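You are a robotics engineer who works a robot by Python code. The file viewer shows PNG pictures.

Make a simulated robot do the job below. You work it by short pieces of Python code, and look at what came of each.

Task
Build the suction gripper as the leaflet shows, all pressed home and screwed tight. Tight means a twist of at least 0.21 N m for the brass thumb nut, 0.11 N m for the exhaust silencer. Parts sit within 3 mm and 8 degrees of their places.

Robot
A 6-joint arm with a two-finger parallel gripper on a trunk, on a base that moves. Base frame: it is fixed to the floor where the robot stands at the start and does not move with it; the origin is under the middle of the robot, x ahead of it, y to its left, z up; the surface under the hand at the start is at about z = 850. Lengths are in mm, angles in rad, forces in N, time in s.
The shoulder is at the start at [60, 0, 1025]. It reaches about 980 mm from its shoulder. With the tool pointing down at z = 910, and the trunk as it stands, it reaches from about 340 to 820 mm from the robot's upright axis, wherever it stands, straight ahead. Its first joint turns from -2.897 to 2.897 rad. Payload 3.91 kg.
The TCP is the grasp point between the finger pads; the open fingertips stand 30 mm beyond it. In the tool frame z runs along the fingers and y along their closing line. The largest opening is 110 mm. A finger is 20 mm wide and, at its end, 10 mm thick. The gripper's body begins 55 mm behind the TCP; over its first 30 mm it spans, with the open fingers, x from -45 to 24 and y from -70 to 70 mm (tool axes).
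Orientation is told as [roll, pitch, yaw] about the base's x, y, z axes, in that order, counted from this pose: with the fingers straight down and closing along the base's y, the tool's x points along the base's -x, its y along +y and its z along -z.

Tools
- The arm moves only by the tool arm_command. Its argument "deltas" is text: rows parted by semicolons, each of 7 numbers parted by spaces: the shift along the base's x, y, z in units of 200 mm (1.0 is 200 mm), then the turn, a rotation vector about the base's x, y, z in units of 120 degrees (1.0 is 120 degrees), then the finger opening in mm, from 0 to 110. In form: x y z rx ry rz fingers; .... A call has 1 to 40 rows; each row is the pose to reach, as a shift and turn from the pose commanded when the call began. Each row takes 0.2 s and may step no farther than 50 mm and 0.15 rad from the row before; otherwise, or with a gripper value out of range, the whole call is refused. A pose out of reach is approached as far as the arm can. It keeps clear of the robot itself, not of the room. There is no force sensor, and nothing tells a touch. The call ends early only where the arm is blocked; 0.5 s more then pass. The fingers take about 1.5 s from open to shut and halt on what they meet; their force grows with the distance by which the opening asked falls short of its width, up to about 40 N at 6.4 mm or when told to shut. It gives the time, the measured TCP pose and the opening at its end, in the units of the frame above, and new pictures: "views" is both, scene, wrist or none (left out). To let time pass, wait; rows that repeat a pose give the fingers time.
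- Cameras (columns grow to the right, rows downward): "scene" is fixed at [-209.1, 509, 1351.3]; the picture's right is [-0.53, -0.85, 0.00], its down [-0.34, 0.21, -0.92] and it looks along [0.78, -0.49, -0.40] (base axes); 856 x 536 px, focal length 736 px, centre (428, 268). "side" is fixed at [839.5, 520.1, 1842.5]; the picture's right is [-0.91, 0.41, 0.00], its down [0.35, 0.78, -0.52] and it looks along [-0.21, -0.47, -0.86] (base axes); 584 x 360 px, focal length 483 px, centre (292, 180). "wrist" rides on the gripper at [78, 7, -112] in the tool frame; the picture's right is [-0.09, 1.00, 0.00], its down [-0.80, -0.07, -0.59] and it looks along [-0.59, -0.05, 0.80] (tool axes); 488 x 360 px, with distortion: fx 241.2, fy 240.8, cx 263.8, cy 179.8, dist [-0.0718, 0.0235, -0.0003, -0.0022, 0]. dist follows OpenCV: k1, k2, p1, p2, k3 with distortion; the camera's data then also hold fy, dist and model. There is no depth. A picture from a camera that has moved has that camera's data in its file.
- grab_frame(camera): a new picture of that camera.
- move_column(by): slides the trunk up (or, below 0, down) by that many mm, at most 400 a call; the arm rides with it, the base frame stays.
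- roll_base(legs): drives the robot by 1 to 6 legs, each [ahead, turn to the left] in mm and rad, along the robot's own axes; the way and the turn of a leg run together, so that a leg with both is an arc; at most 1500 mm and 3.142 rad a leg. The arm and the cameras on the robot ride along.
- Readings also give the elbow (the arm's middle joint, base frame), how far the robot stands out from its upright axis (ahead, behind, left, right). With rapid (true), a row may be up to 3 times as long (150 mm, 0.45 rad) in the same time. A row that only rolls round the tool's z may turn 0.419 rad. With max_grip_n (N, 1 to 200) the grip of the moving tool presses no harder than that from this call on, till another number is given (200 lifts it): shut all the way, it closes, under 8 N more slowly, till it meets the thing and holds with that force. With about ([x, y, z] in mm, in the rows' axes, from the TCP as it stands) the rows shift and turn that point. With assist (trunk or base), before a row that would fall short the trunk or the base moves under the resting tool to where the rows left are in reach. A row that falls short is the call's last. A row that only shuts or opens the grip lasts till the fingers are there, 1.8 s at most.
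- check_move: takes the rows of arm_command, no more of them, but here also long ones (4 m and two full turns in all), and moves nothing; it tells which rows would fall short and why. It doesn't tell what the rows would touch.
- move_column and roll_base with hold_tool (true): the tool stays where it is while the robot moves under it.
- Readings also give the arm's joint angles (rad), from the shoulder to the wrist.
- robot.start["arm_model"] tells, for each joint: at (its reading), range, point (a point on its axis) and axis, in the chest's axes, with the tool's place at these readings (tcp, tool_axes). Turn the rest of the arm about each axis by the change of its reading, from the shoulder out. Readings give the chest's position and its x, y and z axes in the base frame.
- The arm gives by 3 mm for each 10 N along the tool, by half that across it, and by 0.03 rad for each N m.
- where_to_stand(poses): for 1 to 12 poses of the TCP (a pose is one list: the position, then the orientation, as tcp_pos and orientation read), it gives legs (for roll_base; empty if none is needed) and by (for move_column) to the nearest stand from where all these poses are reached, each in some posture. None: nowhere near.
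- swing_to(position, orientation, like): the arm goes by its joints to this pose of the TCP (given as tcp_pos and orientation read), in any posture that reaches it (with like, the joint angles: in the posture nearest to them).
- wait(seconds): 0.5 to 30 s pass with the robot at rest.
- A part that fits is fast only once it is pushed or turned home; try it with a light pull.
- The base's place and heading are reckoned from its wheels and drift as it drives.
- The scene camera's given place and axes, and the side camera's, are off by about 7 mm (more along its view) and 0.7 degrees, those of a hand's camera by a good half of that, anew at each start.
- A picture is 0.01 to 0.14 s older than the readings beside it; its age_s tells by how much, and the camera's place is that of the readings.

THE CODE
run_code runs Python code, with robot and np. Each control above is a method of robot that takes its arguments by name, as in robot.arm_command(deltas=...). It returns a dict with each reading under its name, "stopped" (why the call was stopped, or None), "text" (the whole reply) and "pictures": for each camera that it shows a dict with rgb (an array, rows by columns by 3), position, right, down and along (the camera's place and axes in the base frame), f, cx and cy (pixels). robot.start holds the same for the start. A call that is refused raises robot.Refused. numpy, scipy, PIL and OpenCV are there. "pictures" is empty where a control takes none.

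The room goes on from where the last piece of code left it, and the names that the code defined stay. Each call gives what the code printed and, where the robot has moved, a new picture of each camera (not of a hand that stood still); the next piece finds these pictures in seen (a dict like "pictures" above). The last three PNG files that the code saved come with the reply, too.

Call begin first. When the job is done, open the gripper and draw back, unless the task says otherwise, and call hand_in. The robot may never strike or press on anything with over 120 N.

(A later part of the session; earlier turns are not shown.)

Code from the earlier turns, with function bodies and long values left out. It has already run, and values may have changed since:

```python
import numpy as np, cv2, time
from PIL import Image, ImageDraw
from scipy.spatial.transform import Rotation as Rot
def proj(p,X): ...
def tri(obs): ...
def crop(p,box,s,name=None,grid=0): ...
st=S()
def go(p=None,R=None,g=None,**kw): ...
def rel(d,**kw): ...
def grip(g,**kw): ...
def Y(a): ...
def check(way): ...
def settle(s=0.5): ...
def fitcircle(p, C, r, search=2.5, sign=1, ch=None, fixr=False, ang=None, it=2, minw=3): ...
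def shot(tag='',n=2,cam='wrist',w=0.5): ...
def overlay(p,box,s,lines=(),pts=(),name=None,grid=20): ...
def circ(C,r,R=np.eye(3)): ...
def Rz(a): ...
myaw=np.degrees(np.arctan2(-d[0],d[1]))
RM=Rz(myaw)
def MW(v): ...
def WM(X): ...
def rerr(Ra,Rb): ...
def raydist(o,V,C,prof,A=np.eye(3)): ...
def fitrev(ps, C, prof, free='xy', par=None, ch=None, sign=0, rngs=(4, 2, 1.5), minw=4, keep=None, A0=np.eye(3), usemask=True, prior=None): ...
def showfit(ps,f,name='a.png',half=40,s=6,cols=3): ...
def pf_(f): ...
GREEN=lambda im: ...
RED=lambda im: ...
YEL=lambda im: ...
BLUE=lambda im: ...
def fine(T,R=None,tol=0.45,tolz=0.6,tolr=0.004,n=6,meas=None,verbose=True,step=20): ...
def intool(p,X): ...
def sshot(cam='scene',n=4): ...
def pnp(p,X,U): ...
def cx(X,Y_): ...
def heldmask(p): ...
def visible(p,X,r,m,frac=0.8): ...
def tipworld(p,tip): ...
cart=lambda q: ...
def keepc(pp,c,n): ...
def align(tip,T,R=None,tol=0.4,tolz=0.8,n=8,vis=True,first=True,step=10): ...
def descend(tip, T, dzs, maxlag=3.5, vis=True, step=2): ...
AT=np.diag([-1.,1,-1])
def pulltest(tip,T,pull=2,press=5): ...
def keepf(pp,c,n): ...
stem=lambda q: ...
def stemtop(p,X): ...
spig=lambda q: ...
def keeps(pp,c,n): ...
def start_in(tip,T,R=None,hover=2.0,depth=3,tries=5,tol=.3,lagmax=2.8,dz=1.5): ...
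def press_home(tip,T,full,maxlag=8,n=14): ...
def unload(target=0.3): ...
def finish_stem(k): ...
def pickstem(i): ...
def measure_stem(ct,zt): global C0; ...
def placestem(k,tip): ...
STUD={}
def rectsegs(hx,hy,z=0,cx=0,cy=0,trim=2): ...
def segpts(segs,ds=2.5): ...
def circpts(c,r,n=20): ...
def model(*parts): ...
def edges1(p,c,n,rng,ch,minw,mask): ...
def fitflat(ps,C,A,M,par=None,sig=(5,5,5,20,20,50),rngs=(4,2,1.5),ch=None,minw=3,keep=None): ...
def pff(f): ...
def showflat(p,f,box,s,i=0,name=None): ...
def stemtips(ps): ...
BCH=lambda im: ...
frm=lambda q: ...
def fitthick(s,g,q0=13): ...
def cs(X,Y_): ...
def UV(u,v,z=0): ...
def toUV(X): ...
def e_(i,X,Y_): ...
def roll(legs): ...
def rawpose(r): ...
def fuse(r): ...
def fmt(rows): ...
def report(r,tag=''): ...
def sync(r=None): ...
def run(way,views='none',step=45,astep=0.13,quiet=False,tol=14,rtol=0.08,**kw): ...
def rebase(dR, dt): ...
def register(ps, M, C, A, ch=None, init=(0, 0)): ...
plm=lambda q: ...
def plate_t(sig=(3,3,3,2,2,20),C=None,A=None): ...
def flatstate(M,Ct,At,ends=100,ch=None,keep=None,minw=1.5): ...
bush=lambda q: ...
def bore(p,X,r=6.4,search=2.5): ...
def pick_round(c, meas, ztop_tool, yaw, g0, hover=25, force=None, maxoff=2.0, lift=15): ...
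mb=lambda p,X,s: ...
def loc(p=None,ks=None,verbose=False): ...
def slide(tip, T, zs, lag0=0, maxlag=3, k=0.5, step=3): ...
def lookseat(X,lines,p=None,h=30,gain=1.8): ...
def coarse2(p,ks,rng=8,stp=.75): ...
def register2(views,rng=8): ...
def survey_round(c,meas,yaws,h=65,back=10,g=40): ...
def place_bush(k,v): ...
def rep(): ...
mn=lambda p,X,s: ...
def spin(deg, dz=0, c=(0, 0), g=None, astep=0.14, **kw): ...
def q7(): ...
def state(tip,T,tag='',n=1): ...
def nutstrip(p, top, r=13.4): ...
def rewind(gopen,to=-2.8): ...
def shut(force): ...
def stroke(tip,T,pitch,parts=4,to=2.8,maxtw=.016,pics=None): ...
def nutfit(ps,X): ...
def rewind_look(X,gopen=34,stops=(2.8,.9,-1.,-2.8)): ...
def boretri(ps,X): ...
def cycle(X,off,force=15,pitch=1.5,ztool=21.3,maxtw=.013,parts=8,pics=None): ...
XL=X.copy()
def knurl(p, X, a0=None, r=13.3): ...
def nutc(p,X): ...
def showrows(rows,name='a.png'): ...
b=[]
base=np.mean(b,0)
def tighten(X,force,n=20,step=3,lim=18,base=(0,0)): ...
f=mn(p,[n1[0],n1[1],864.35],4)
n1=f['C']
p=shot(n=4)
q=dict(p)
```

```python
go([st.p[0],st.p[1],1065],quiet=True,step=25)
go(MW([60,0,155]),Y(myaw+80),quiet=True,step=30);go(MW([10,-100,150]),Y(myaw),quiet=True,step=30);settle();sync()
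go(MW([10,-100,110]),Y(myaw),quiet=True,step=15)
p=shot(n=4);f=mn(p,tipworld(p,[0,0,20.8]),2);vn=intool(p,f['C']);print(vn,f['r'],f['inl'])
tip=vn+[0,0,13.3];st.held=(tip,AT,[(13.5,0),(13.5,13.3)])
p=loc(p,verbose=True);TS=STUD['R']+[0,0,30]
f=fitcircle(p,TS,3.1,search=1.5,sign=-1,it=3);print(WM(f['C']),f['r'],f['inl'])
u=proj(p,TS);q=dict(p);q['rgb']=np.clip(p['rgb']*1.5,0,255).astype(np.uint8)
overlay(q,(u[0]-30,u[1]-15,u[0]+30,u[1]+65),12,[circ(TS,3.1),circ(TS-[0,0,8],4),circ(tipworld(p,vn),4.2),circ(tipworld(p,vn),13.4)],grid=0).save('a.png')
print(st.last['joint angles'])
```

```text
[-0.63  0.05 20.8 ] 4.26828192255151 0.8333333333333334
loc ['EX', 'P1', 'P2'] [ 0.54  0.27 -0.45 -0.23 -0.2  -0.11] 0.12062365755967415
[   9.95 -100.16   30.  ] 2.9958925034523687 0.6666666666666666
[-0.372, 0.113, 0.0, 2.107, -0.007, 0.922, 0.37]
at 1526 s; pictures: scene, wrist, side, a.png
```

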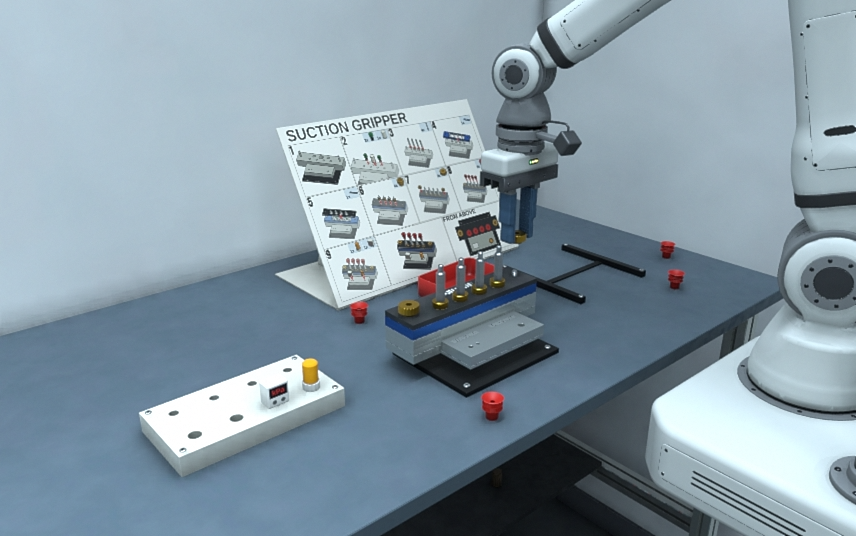

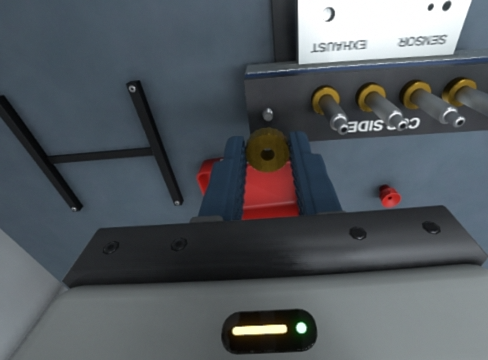

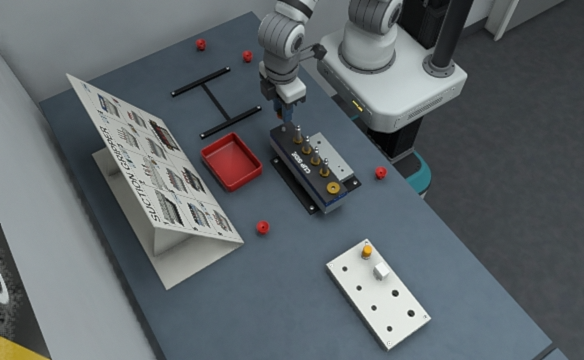

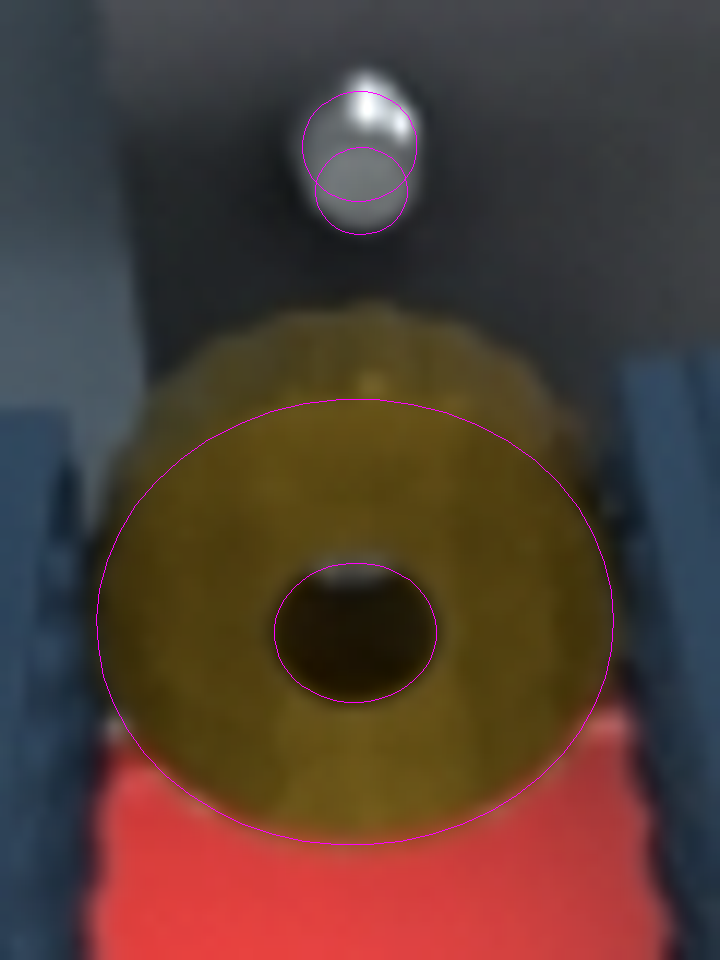

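```python
TS=MW([10.0,-100.15,30]);vn=np.array([-.5,.05,20.8]);tip=vn+[0,0,13.3]
align(tip,TS+[0,0,3],Y(myaw),tol=.35,step=8)
p=st.pic;tr,Rr=fuse(st.last);dvis=p['t']-tr;print('vision-reading',RM.T@dvis)
spin(np.degrees(q7()+2.78),c=vn,astep=.14)
TSr=TS-dvis*[1,1,0]
Rw=st.R.copy();settle();st.p=fuse(st.last)[0]
align(tip,TSr+[0,0,2.5],Rw,tol=.4,vis=False,step=3)
p,e=state(tip,TSr,'hover');lag0=p['t'][2]-st.p[2]
for i in range(7):
    rel(np.r_[-.5*(RM@e)[:2]*(np.hypot(*e[:2])>.35),-1.3],quiet=True);p,e=state(tip,TSr,'down')
    if p['t'][2]-st.p[2]-lag0>1.6: break
```

```text
align 2 tip err [-0.15 -0.16  0.59] rot [-1.8 -1.8  1.3]
vision-reading [ 0.56  0.09 -1.39]
align 8 tip err [ 0.3   0.29 -0.34] rot [3.  2.5 1.1]
hover q7 -2.79 tip [0.34 0.24 2.16] side [0.4 0.1] lag -0.3 rot [3. 3. 1.] g 27.2
down q7 -2.79 tip [0.34 0.24 2.16] side [0.6 0.2] lag 1.0 rot [3. 3. 1.] g 27.2
down q7 -2.79 tip [-1.14 -0.64  0.08] side [-0.7 -0.5] lag 0.2 rot [3. 4. 0.] g 27.3
down q7 -2.79 tip [-1.01  0.02 -1.52] side [-1.1 -0.2] lag -0.1 rot [2. 5. 0.] g 27.2
down q7 -2.79 tip [-1.21  0.13 -1.68] side [-1.7  0.1] lag 1.0 rot [-1.  6. -0.] g 26.7
down q7 -2.79 tip [-0.78 -0.2  -2.12] side [-2.  -0.2] lag 1.9 rot [-1.  2.  4.] g 26.6
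at 1551 s; pictures: scene, wrist, side
```

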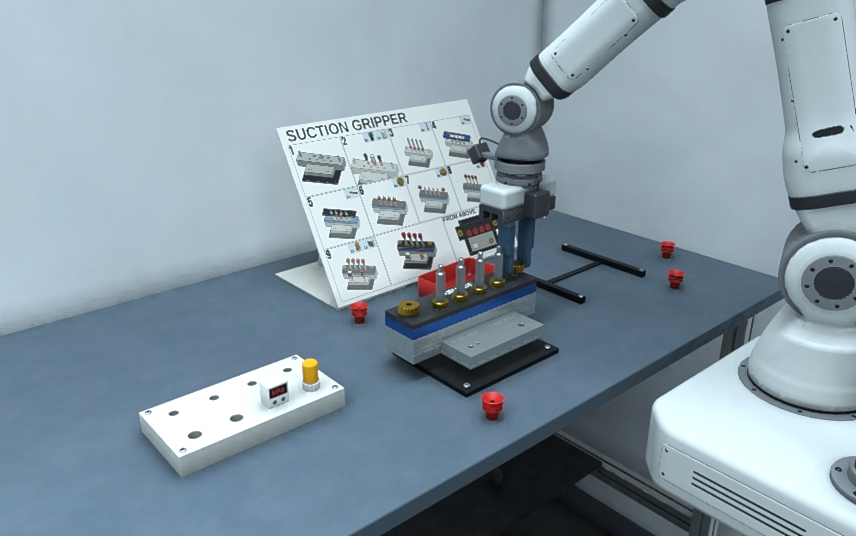

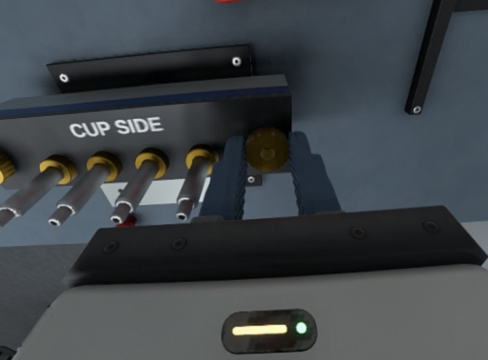

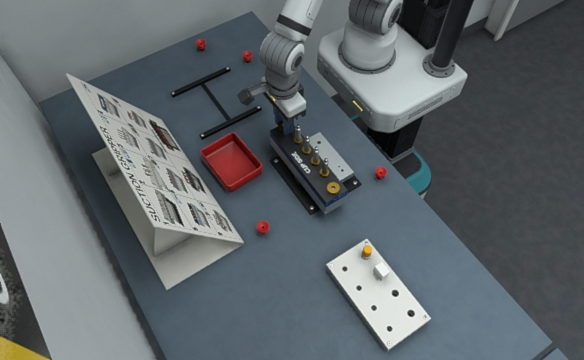

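```python
rel(RM@[-1.6,-.1,.4],quiet=True);p,e=state(tip,TSr,'relieved',n=3)
Z=nutc(p,tipworld(p,vn));vn2=intool(p,Z);print(vn2)
pics=[]
for i in range(6):
    spin(-53,dz=-.22,c=vn);p,e=state(tip,TSr,'cw',n=2)
    qq=dict(p);qq['rgb']=np.clip(p['rgb']*2.,0,255).astype(np.uint8);pics.append(np.array(crop(qq,(235,115,300,180),5)))
Image.fromarray(np.vstack([np.hstack(pics[:3]),np.hstack(pics[3:])])).save('a.png')
lag=p['t'][2]-st.p[2]
rel([0,0,lag+2.5],quiet=True);state(tip,TSr,'pulled');rel([0,0,-2.5],quiet=True);state(tip,TSr,'back')
```

```text
relieved q7 -2.78 tip [-0.24 -0.25 -1.84] side [ 0.2 -0.1] lag 1.8 rot [-2.  4. -1.] g 26.7
[ 0.88  0.03 20.79]
cw q7 -1.86 tip [-0.08  0.38 -2.51] side [0.1 0.5] lag 1.3 rot [ 1. -3.  4.] g 26.7
cw q7 -0.94 tip [ 0.45  0.47 -2.48] side [0.5 0.5] lag 1.6 rot [ 4. -5.  3.] g 26.7
cw q7 -0.00 tip [ 0.01  0.2  -2.75] side [-0.   0.3] lag 1.5 rot [ 1. -8. -1.] g 26.7
cw q7 0.93 tip [ 0.09 -0.42 -3.09] side [ 0.1 -0.1] lag 1.4 rot [-6. -8.  0.] g 26.7
cw q7 1.85 tip [ 0.03 -0.19 -3.5 ] side [ 0.4 -0.1] lag 1.2 rot [-1.  2. -4.] g 26.7
cw q7 2.77 tip [ 0.03 -0.07 -3.59] side [ 0.3 -0. ] lag 1.3 rot [ 1. -1.  3.] g 26.7
pulled q7 2.76 tip [ 0.71 -0.13 -3.76] side [ 1.  -0.1] lag -2.7 rot [2. 0. 2.] g 26.7
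back q7 2.77 tip [ 1.37 -0.08 -3.2 ] side [ 1.5 -0.1] lag 0.4 rot [ 2. -2.  2.] g 26.7
at 1568 s; pictures: scene, wrist, side, a.png
```

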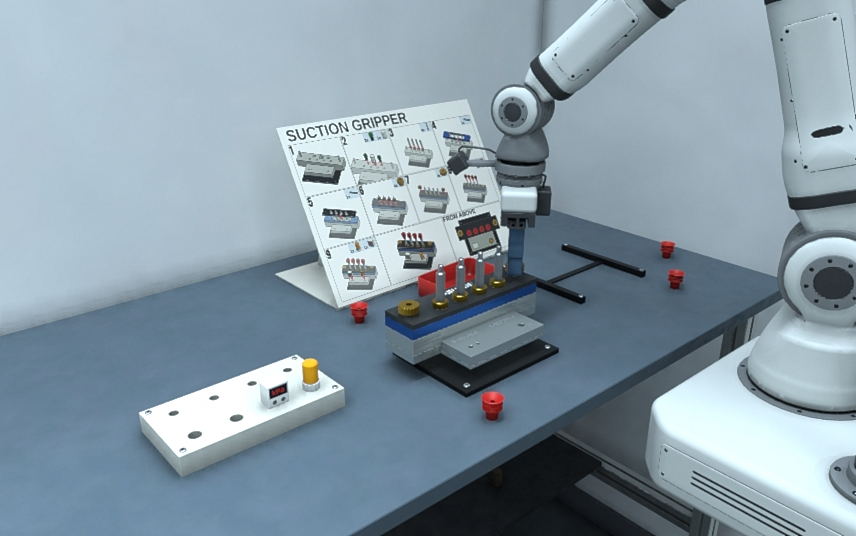

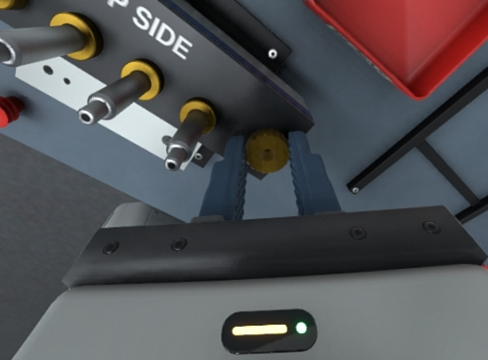

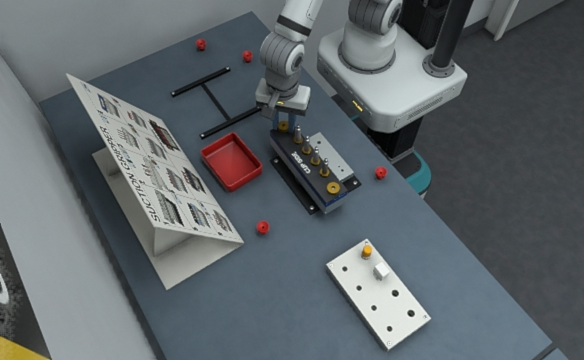

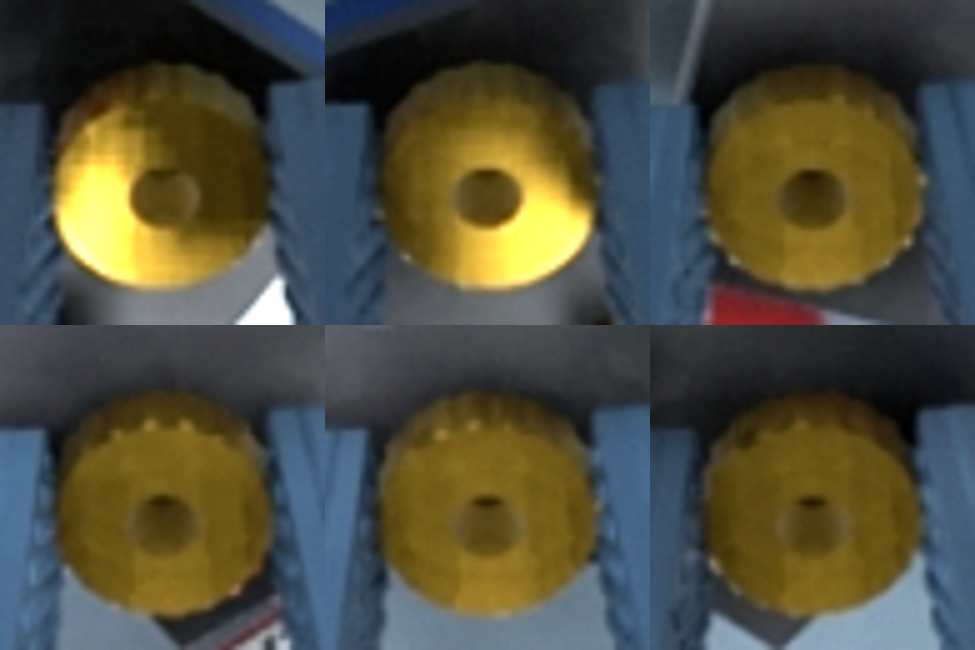

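```python
tip=np.array([0,0,34.1]);TS=TSr
f,ps,off=rewind_look(TSr+[0,0,9.8]);X=boretri(ps,f['C'])
for i in range(3):
    z0=X[2];ok,X,ps,off=cycle(X,off,parts=4)
    print('== drop',z0-X[2])
    if not ok or z0-X[2]<.9: break
```

```text
nut top [   9.74 -100.16   41.24] inl 0.78 free offset [-0.7 -0.1 -0.5  1.3 -0.8  2.6]
   bore [   9.62 -100.23   40.74] [0.16, 0.16]
centred q7 -2.81 tip [ 0.86 -0.81 -1.6 ] side [ 0.6 -1. ] lag 0.5 rot [ 5. -1.  0.] g 33.7
shut q7 -2.81 tip [ 0.89 -0.19 -1.55] side [ 0.7 -0.3] lag 0.5 rot [4. 0. 2.] g 27.2
  cw q7 -1.40 tip [ 0.22 -1.04 -1.95] side [ 0.  -1.1] lag 0.4 rot [ 2.  0. -1.] g 27.2
  cw q7 0.00 tip [-0.17  0.15 -1.59] side [-0.3  0.2] lag 1.1 rot [-1.  1.  3.] g 27.2
  cw q7 1.42 tip [-0.3  -0.13 -2.87] side [-0.3  0. ] lag 0.2 rot [-6.  3. -3.] g 27.2
  cw q7 2.80 tip [ 0.7  -0.11 -2.8 ] side [ 0.7 -0.2] lag 0.6 rot [1. 5. 6.] g 27.2
nut top [   9.94 -100.53   39.96] inl 0.80 free offset [0.6 0.3 0.4 0.6 0.2 1.2]
   bore [   9.83 -100.73   39.59] [0.12, 0.12]
== drop 1.1499473926384098
centred q7 -2.81 tip [ 0.81 -0.98 -4.51] side [ 0.6 -0.6] lag -1.3 rot [ 3.  5. -0.] g 33.5
shut q7 -2.81 tip [ 1.   -0.22 -3.77] side [0.7 0.2] lag -0.6 rot [ 3.  2. -1.] g 27.4
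  cw q7 -1.40 tip [ 0.38 -0.89 -4.14] side [-0.1 -0.4] lag -0.6 rot [ 1. -2. -4.] g 27.5
  cw q7 0.01 tip [-0.13 -1.13 -4.18] side [-0.6 -0.5] lag -0.3 rot [-4. -2.  2.] g 26.8
  cw q7 1.40 tip [-0.03  0.19 -4.59] side [-0.3  0.7] lag -0.4 rot [-2.  4.  3.] g 26.8
  cw q7 2.81 tip [ 0.65 -0.2  -4.77] side [0.4 0.2] lag -0.2 rot [ 2.  3. -5.] g 26.8
nut top [  10.03 -100.25   39.01] inl 0.69 free offset [-0.1  0.1 -0.4  1.1  1.1  1.9]
   bore [ 10.22 -99.97  37.79] [0.04, 0.04]
== drop 1.7974397692319144
centred q7 -2.80 tip [-0.02 -0.36 -4.62] side [-0.7 -0.7] lag 0.4 rot [1. 4. 3.] g 33.5
shut q7 -2.80 tip [ 0.06 -0.37 -4.67] side [-0.6 -0.7] lag 0.3 rot [1. 4. 3.] g 27.0
  cw q7 -1.39 tip [ 0.39 -0.39 -5.06] side [-0.4 -0.6] lag 0.3 rot [-2. -1.  2.] g 27.0
  cw q7 0.01 tip [ 0.38 -0.49 -5.47] side [-0.4 -0.7] lag 0.2 rot [-3. -0.  1.] g 27.0
  cw q7 1.42 tip [-0.2  -0.33 -5.33] side [-0.9 -0.4] lag 0.7 rot [-6.  2. -3.] g 26.9
  cw q7 2.80 tip [-0.13 -0.11 -5.76] side [-0.7 -0.5] lag 0.6 rot [ 4.  6. -4.] g 26.9
nut top [   9.68 -100.38   37.54] inl 0.75 free offset [-0.  -1.2  0.   2.3  1.8  2. ]
   bore [   9.46 -100.49   37.14] [0.24, 0.24]
== drop 0.6503752129914346
at 1649 s; pictures: scene, wrist, side
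```

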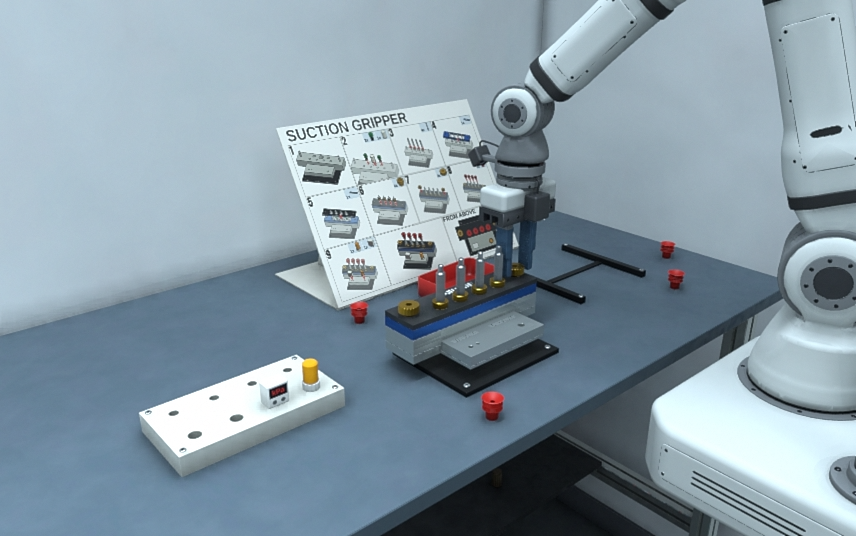

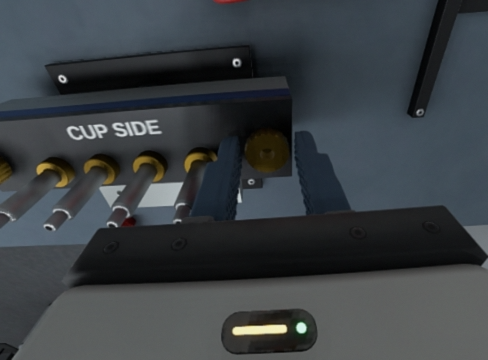

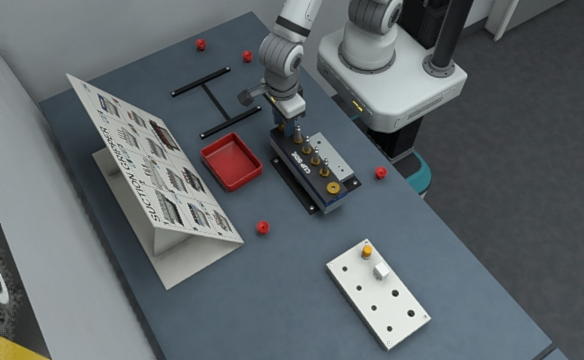

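```python
X=MW([9.8,-100.35,36.8])
ok,X,ps,off=cycle(X,off,parts=8,pitch=1.0)
```

```text
centred q7 -2.80 tip [ 0.26  0.5  -5.6 ] side [-0.   0.4] lag 0.4 rot [6. 3. 1.] g 34.1
shut q7 -2.80 tip [ 0.8  -0.14 -6.25] side [ 0.6 -0.2] lag -0.3 rot [ 5.  4. -0.] g 27.2
  cw q7 -2.08 tip [ 0.55  0.14 -6.14] side [0.2 0.2] lag -0.0 rot [ 0. -1. -3.] g 27.2
  cw q7 -1.39 tip [ 0.83  0.18 -6.07] side [0.6 0.3] lag 0.2 rot [ 0.  3. -4.] g 27.2
  cw q7 -0.68 tip [ 0.3   0.04 -6.2 ] side [-0.2  0.3] lag 0.1 rot [-3. -5. -3.] g 27.2
  cw q7 0.02 tip [ 0.59 -0.5  -6.19] side [ 0.1 -0.2] lag 0.3 rot [-5. -5. -0.] g 27.2
  cw q7 0.73 tip [ 2.71  0.38 -6.18] side [2.4 0.7] lag 0.4 rot [-7. -1. -6.] g 26.6
  cw q7 1.42 tip [ 0.86  1.03 -6.75] side [0.7 1.3] lag -0.1 rot [-6.  6. -1.] g 26.8
  cw q7 2.11 tip [ 1.49  2.08 -6.08] side [1.2 2.3] lag 0.7 rot [-2.  1.  3.] g 27.1
  cw q7 2.82 tip [ 3.55  1.38 -6.57] side [3.  1.5] lag 0.3 rot [ 0. -5.  1.] g 27.6
nut top [  10.81 -100.28   37.52] inl 0.70 free offset [ 1.1  0.8  0.2  0.3  0.2 -0.8]
   bore [  10.59 -100.41   37.08] [0.09, 0.09]
at 1678 s; pictures: scene, wrist, side
```

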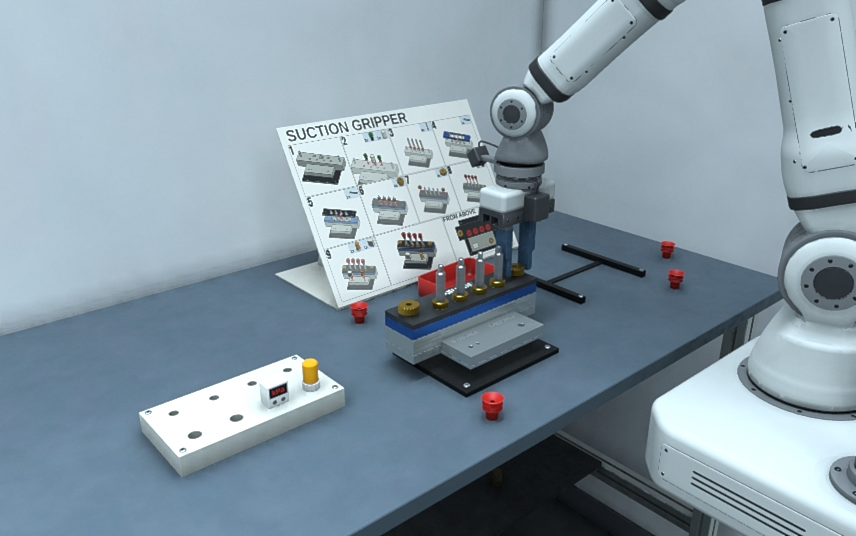

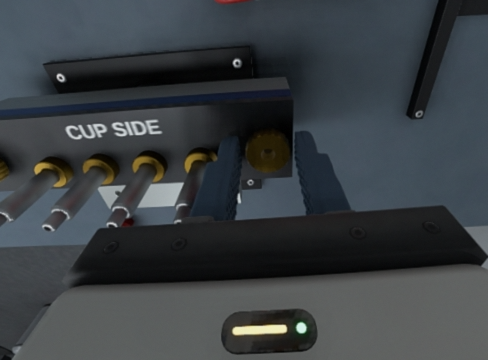

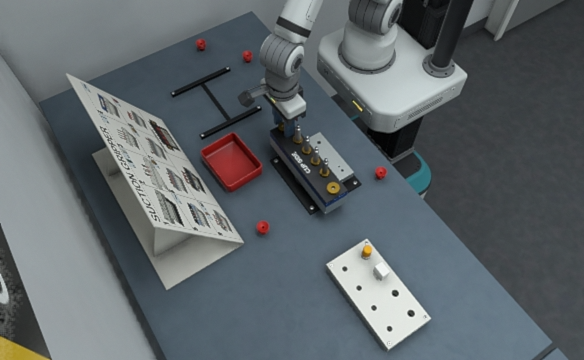

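```python
XR=MW([10.7,-100.35,36.8]);st.p=st.p+off[:3]
spin(np.degrees(q7()-.2),astep=.3)
fine(XR+[0,0,20.8],tol=.5,tolz=.6,tolr=.005,step=3)
b=[]
for i in range(10):
    r=spin(-3);t0=rerr(fuse(r)[1],st.R)[2]*1000;settle(.5);b.append((t0,rerr(fuse(st.last)[1],st.R)[2]*1000))
base=np.mean(b,0);print(base)
out=tighten(XR,200,n=24,base=base)
```

```text
fine 4 at [ 570.02 -117.76  969.93] err [-0.02  0.37  0.52] rot [ 0.8  0.5 -2.1]
[0.9  0.85]
[[ 8.9 10.6  7.4 12.   8.3 14.2  9.3  2.1  6.   5.2  9.8  7.3 14.  13.6 14.  13.3 10.  11.  12.1 13.3 16.2 15.5 18.3 14.9]
 [ 6.2  7.3  3.3  8.6  4.6  5.   8.3  0.2 -0.2  3.1  5.3  3.6  3.6  4.8  9.6  9.3  6.2  6.1  7.8  9.  11.2 10.9 10.9  8.7]
 [26.6 26.6 26.6 26.6 26.6 26.6 26.6 26.5 26.3 26.  26.  26.  26.  26.  26.  26.  26.  26.4 26.4 26.4 26.4 26.4 26.4 26.4]]
at 1720 s; pictures: scene, wrist, side, a.png
```

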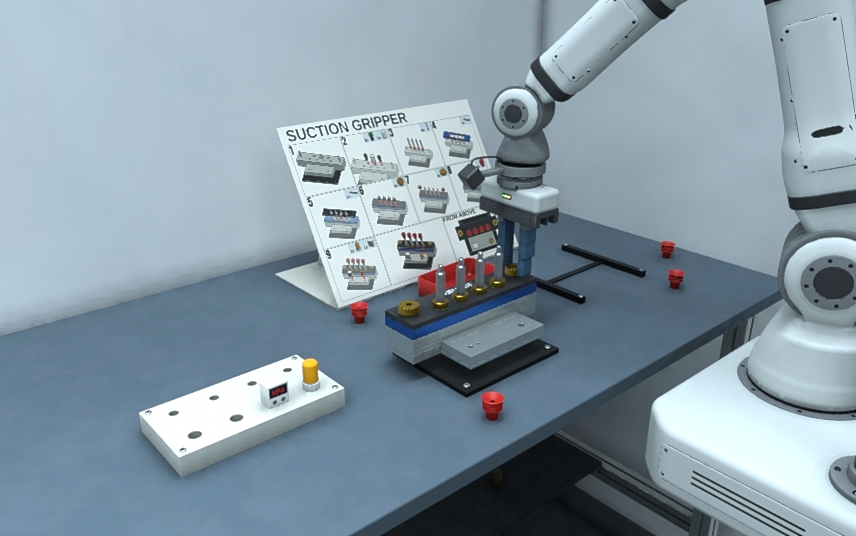

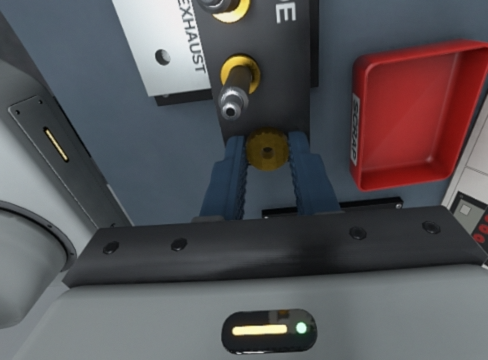

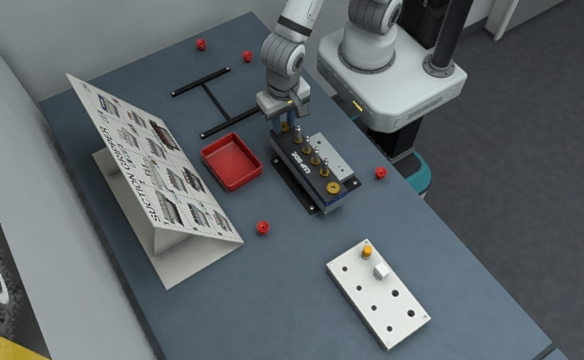

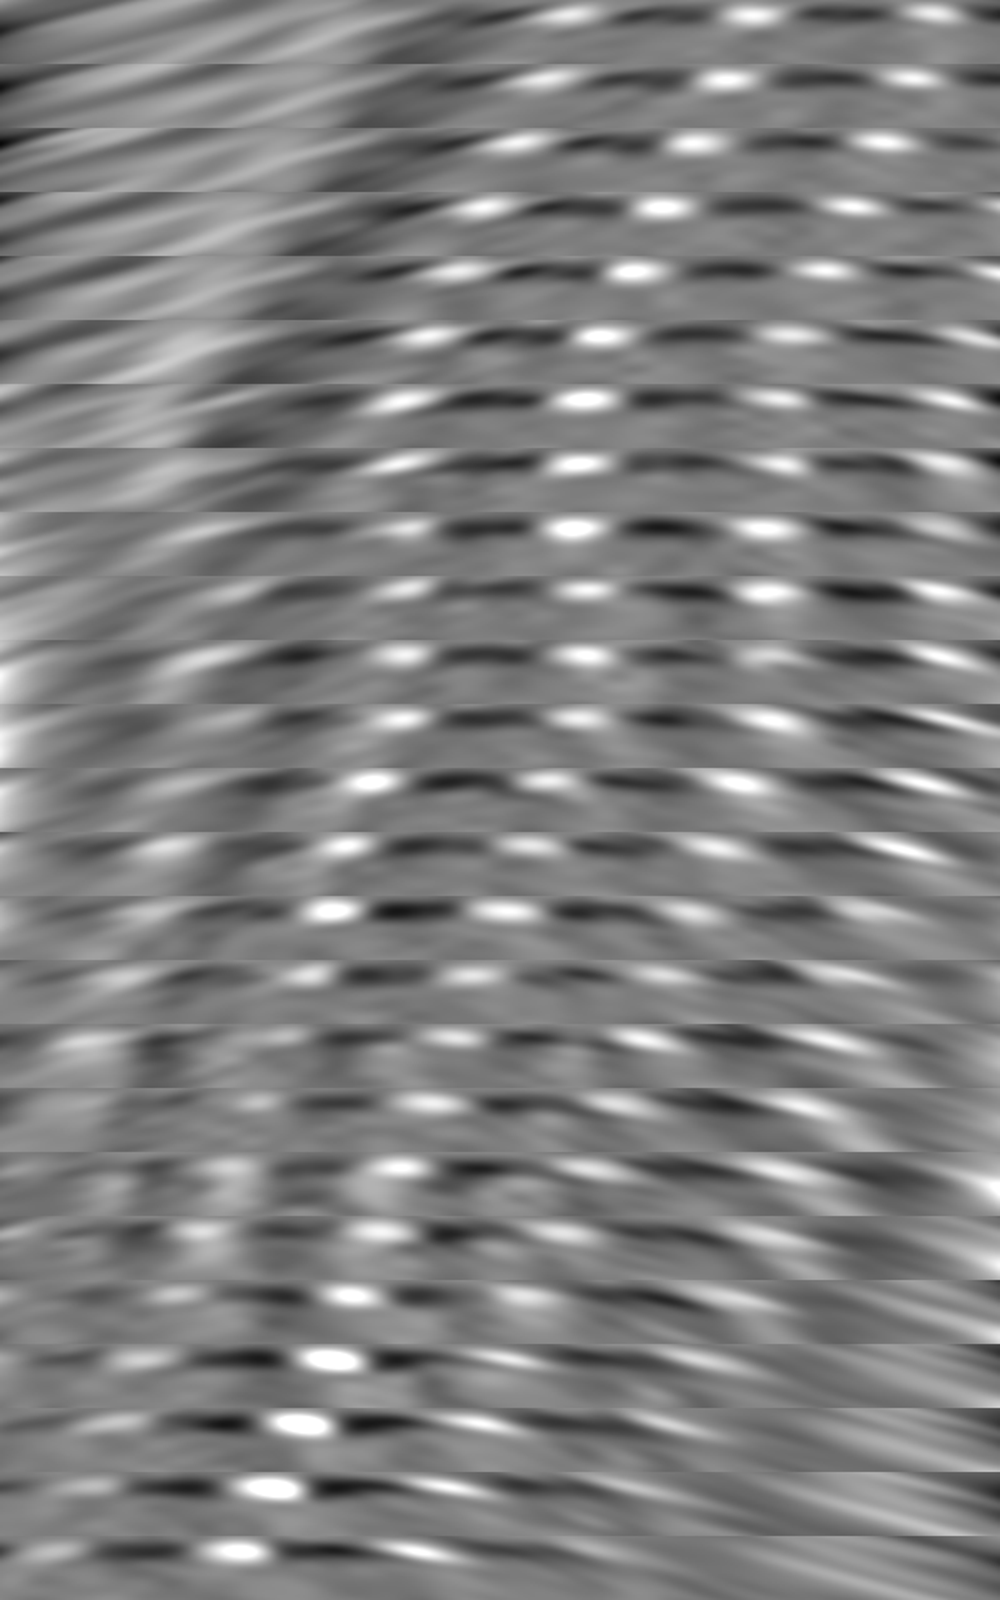

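```python
out=tighten(XR,200,n=9,base=base,lim=15)
```

```text
[[13.6  3.  19.4 16.1 14.3 13.   9.4  3.8  5.5]
 [ 8.3  1.6 13.3 11.7 10.5  9.2  7.1  1.8  4.3]
 [26.5 26.5 26.5 26.4 26.7 26.5 26.5 26.5 26.4]]
at 1731 s; pictures: scene, wrist, side, a.png
```

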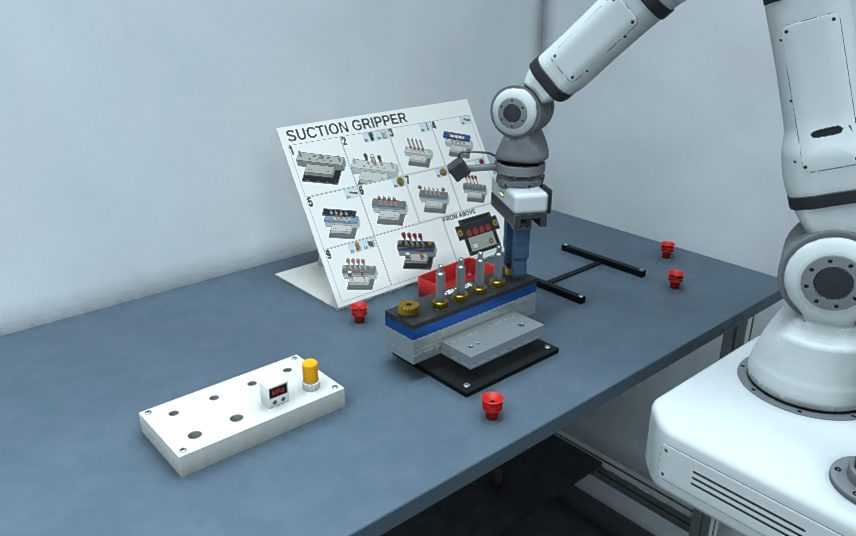

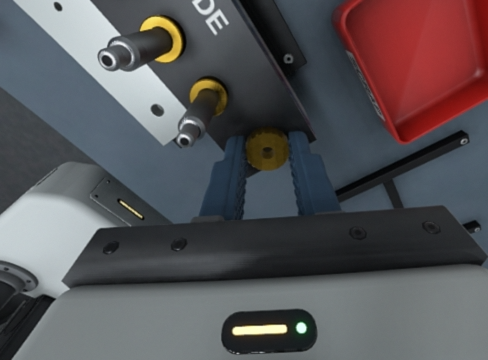

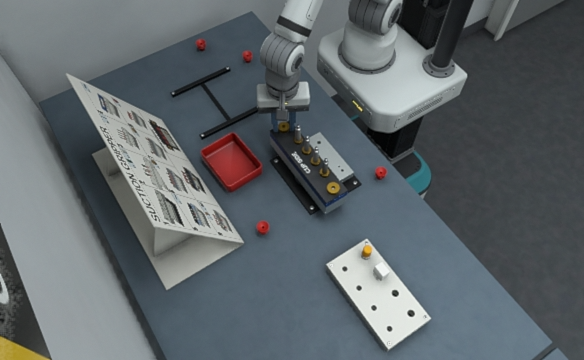

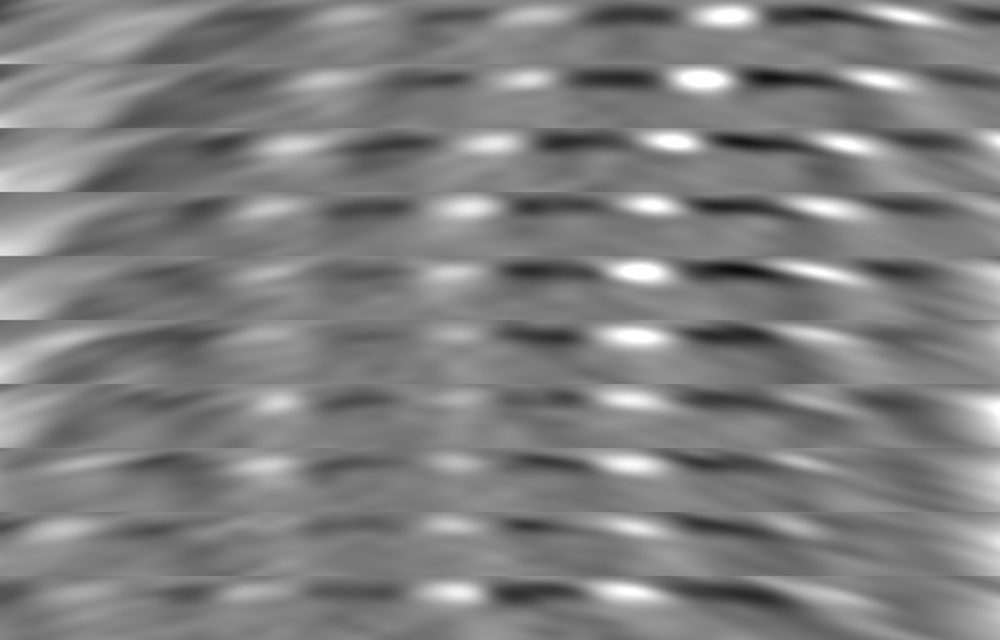

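```python
st.held=None
grip(34,quiet=True);settle(.5);rel([0,0,40],step=10,quiet=True);rel([0,0,45],quiet=True)
settle();sync();go(MW([10,-100,145]),Y(myaw-20),quiet=True);go(MW([10.5,100,145]),Y(myaw-20),quiet=True)
go(XL+[0,0,55],quiet=True,step=20)
p=shot(n=3);f=fitcircle(p,XL,4.2,search=2.5,sign=1,minw=1.5,it=3,fixr=True);print(WM(f['C']),f['inl']);XL2=f['C']
fine(XL2+[0,0,20.8],tol=.6,tolz=.6,tolr=.005,step=8)
b=[]
for i in range(8):
    r=spin(-3);t0=rerr(fuse(r)[1],st.R)[2]*1000;settle(.5);b.append((t0,rerr(fuse(st.last)[1],st.R)[2]*1000))
base=np.mean(b,0);print(base)
out=tighten(XL2,200,n=11,base=base,lim=15)
```

```text
[ 10.87 100.14  36.25] 1.0
fine 5 at [539.33  79.44 969.36] err [-0.13 -0.58  0.51] rot [ 0.3 -2.1  0.3]
[2.07 2.49]
[[16.2 15.7 12.4  8.4 12.1  7.7  3.3  6.7 17.3 17.1 15. ]
 [10.  10.   8.4  4.4 10.1  4.9  2.9  5.2  8.6 10.1  6.8]
 [26.5 26.5 26.6 26.6 26.4 26.3 26.2 26.1 26.1 26.4 26.5]]
at 1770 s; pictures: scene, wrist, side, a.png
```

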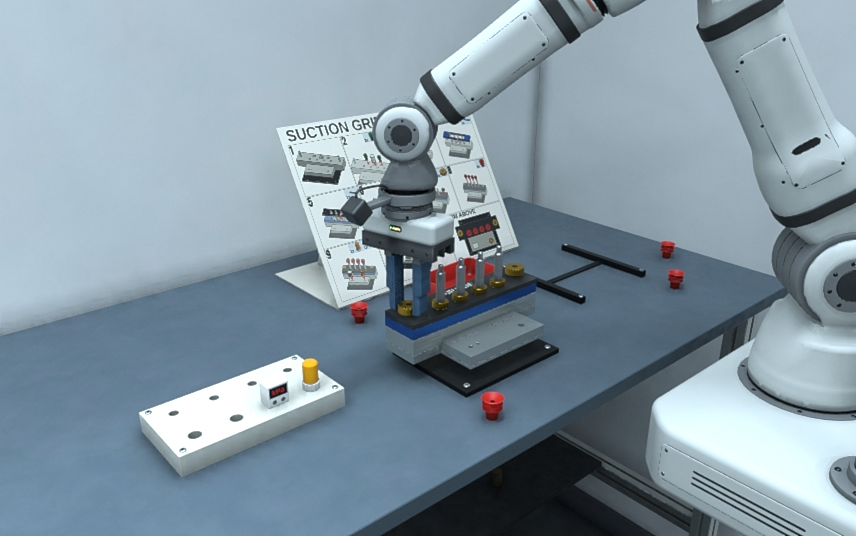

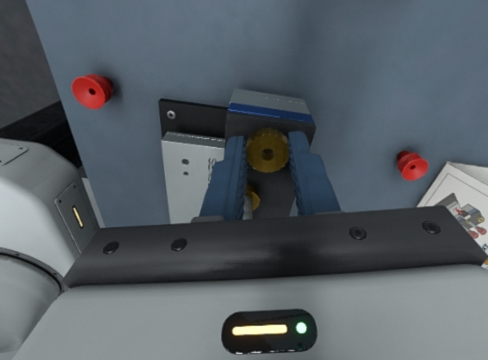

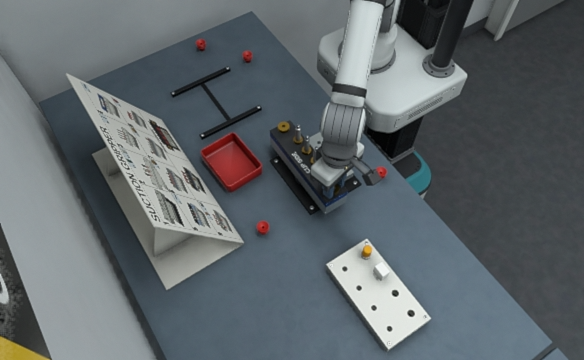

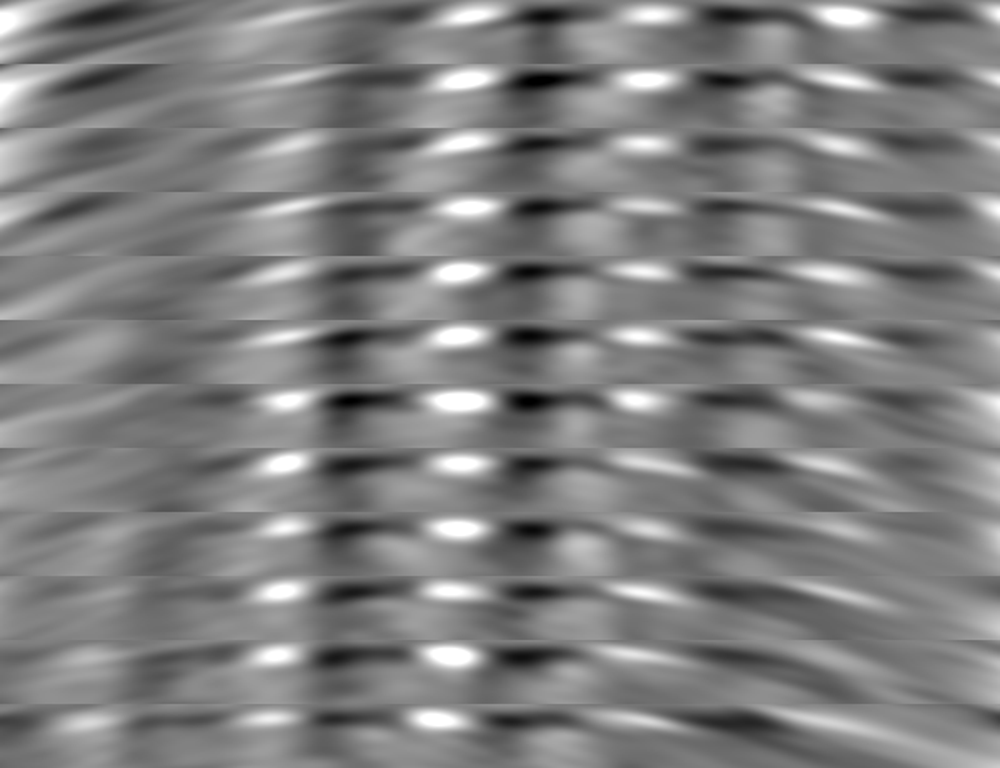

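```python
grip(34,quiet=True);settle(.5);rel([0,0,40],step=10,quiet=True);rel([0,0,45],quiet=True)
settle();sync()
cC=np.array([393,54,880.])
go([cC[0],cC[1],1050],Y(myaw-45),45,quiet=True)
pc=[]
for ya in(-110,-50,10):
    R=Y(myaw+ya);go(cC+[0,0,70]+R[:,0]*15,R,45,quiet=True,step=35);pc.append(shot(n=4))
ims=[]
for p in pc:
    u=proj(p,cC);ims.append(np.array(crop(p,(u[0]-30,u[1]-35,u[0]+30,u[1]+25),8)))
Image.fromarray(np.hstack(ims)).save('a.png')
s=sshot(n=12);u=proj(s,cC-[0,0,14]);crop(s,(u[0]-20,u[1]-22,u[0]+20,u[1]+22),18,'b.png',grid=5)
print(st.last['joint angles'])
```

```text
[-1.018, 0.223, 0.0, 2.192, -0.003, 0.728, 0.841]
at 1783 s; pictures: scene, wrist, side, a.png, b.png
```

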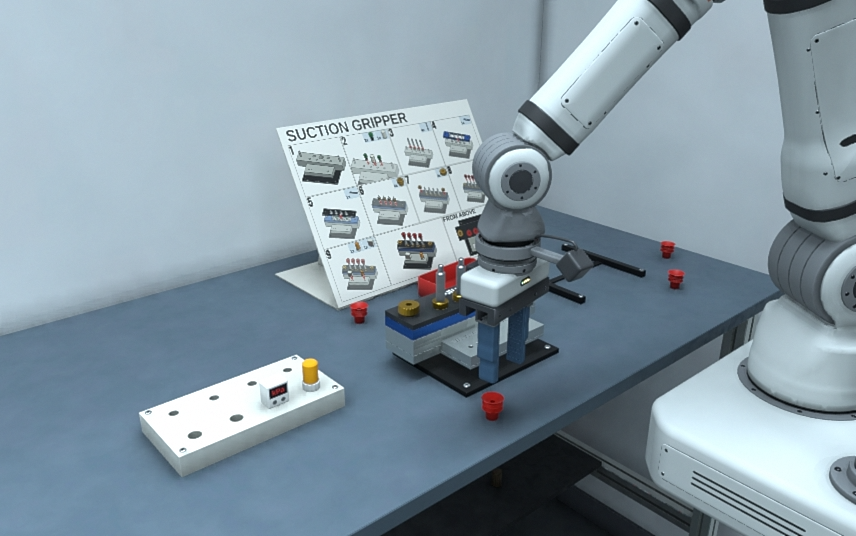

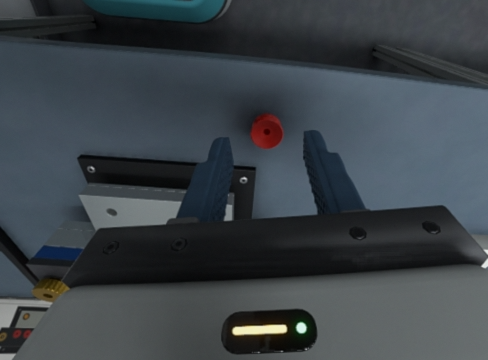

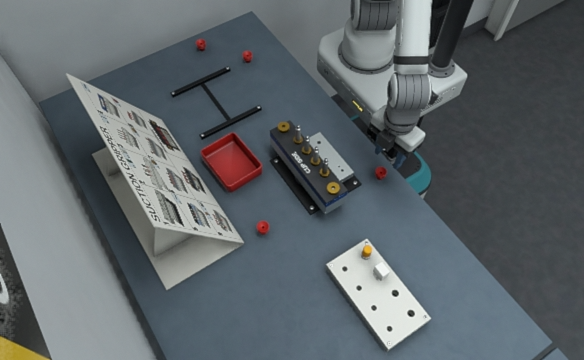

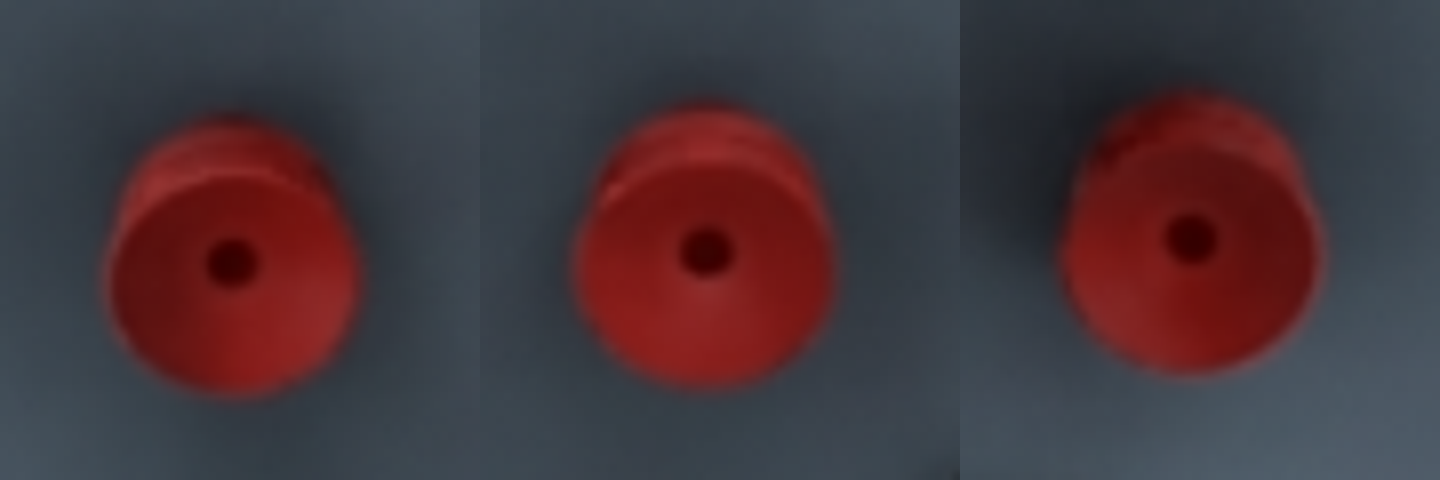

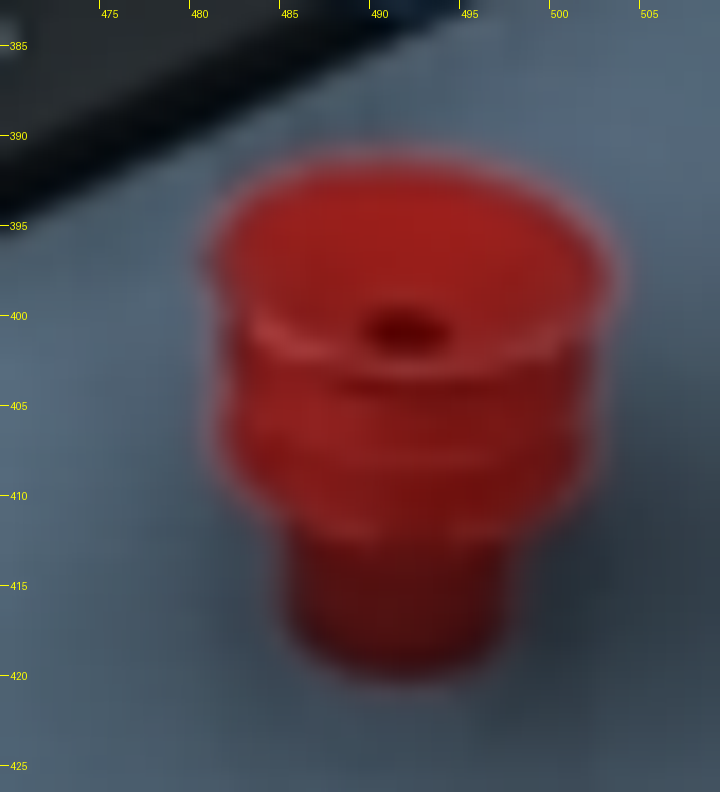

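```python
mh=lambda p,X,s:fitcircle(p,X,2.6,search=min(s,2),sign=1,minw=2,it=3)
ml=lambda p,X,s:fitcircle(p,X,12.6,search=min(s,3),sign=-1,ch=RED,minw=3,it=3,ang=np.degrees(np.arctan2(*(X-p['position'])[1::-1]))+np.array([-105,105]))
oh=[];ol=[]
for p in pc:
    u=proj(p,cC);f=mh(p,cC-[0,0,6],3);g=ml(p,cC,3);print(f and (f['C'],f['r'],f['inl']),g and (g['C'],g['r'],g['inl']));oh.append((p,f['uv']));ol.append((p,g['uv']))
print(tri(oh),tri(ol))
Rs=Rot.from_rotvec(RM[:,0]*np.radians(-45)).as_matrix()@Y(myaw-90)
go(cC+[0,0,110],Y(myaw-90),80,quiet=True)
check([(cC+RM@[0,55,80],Rs,80),(cC+RM@[0,55,35],Rs,80)])
go(cC+RM@[0,55,80],Rs,80,quiet=True);go(cC+RM@[0,50,28],Rs,80,quiet=True,step=15)
p=shot(n=6);pside=p;u=proj(p,cC-[0,0,14]);crop(p,(u[0]-25,u[1]-28,u[0]+25,u[1]+28),16,'a.png',grid=5)
```

```text
(array([391.81,  53.99, 874.  ]), np.float64(2.786883307654081), 1.0) (array([391.89,  54.69, 880.  ]), np.float64(13.317118902177885), 1.0)
(array([390.98,  53.37, 874.  ]), np.float64(2.750252983355855), 1.0) (array([390.49,  53.76, 880.  ]), np.float64(13.21837076967413), 1.0)
(array([391.07,  52.47, 874.  ]), np.float64(2.7248385513453806), 1.0) (array([390.42,  52.42, 880.  ]), np.float64(13.315506294217265), 1.0)
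(array([391.69,  52.81, 872.13]), [0.26, 0.12, 0.24]) (array([391.59,  52.87, 877.03]), [0.29, 0.2, 0.21])
every row is in reach
at 1790 s; pictures: scene, wrist, side, a.png
```

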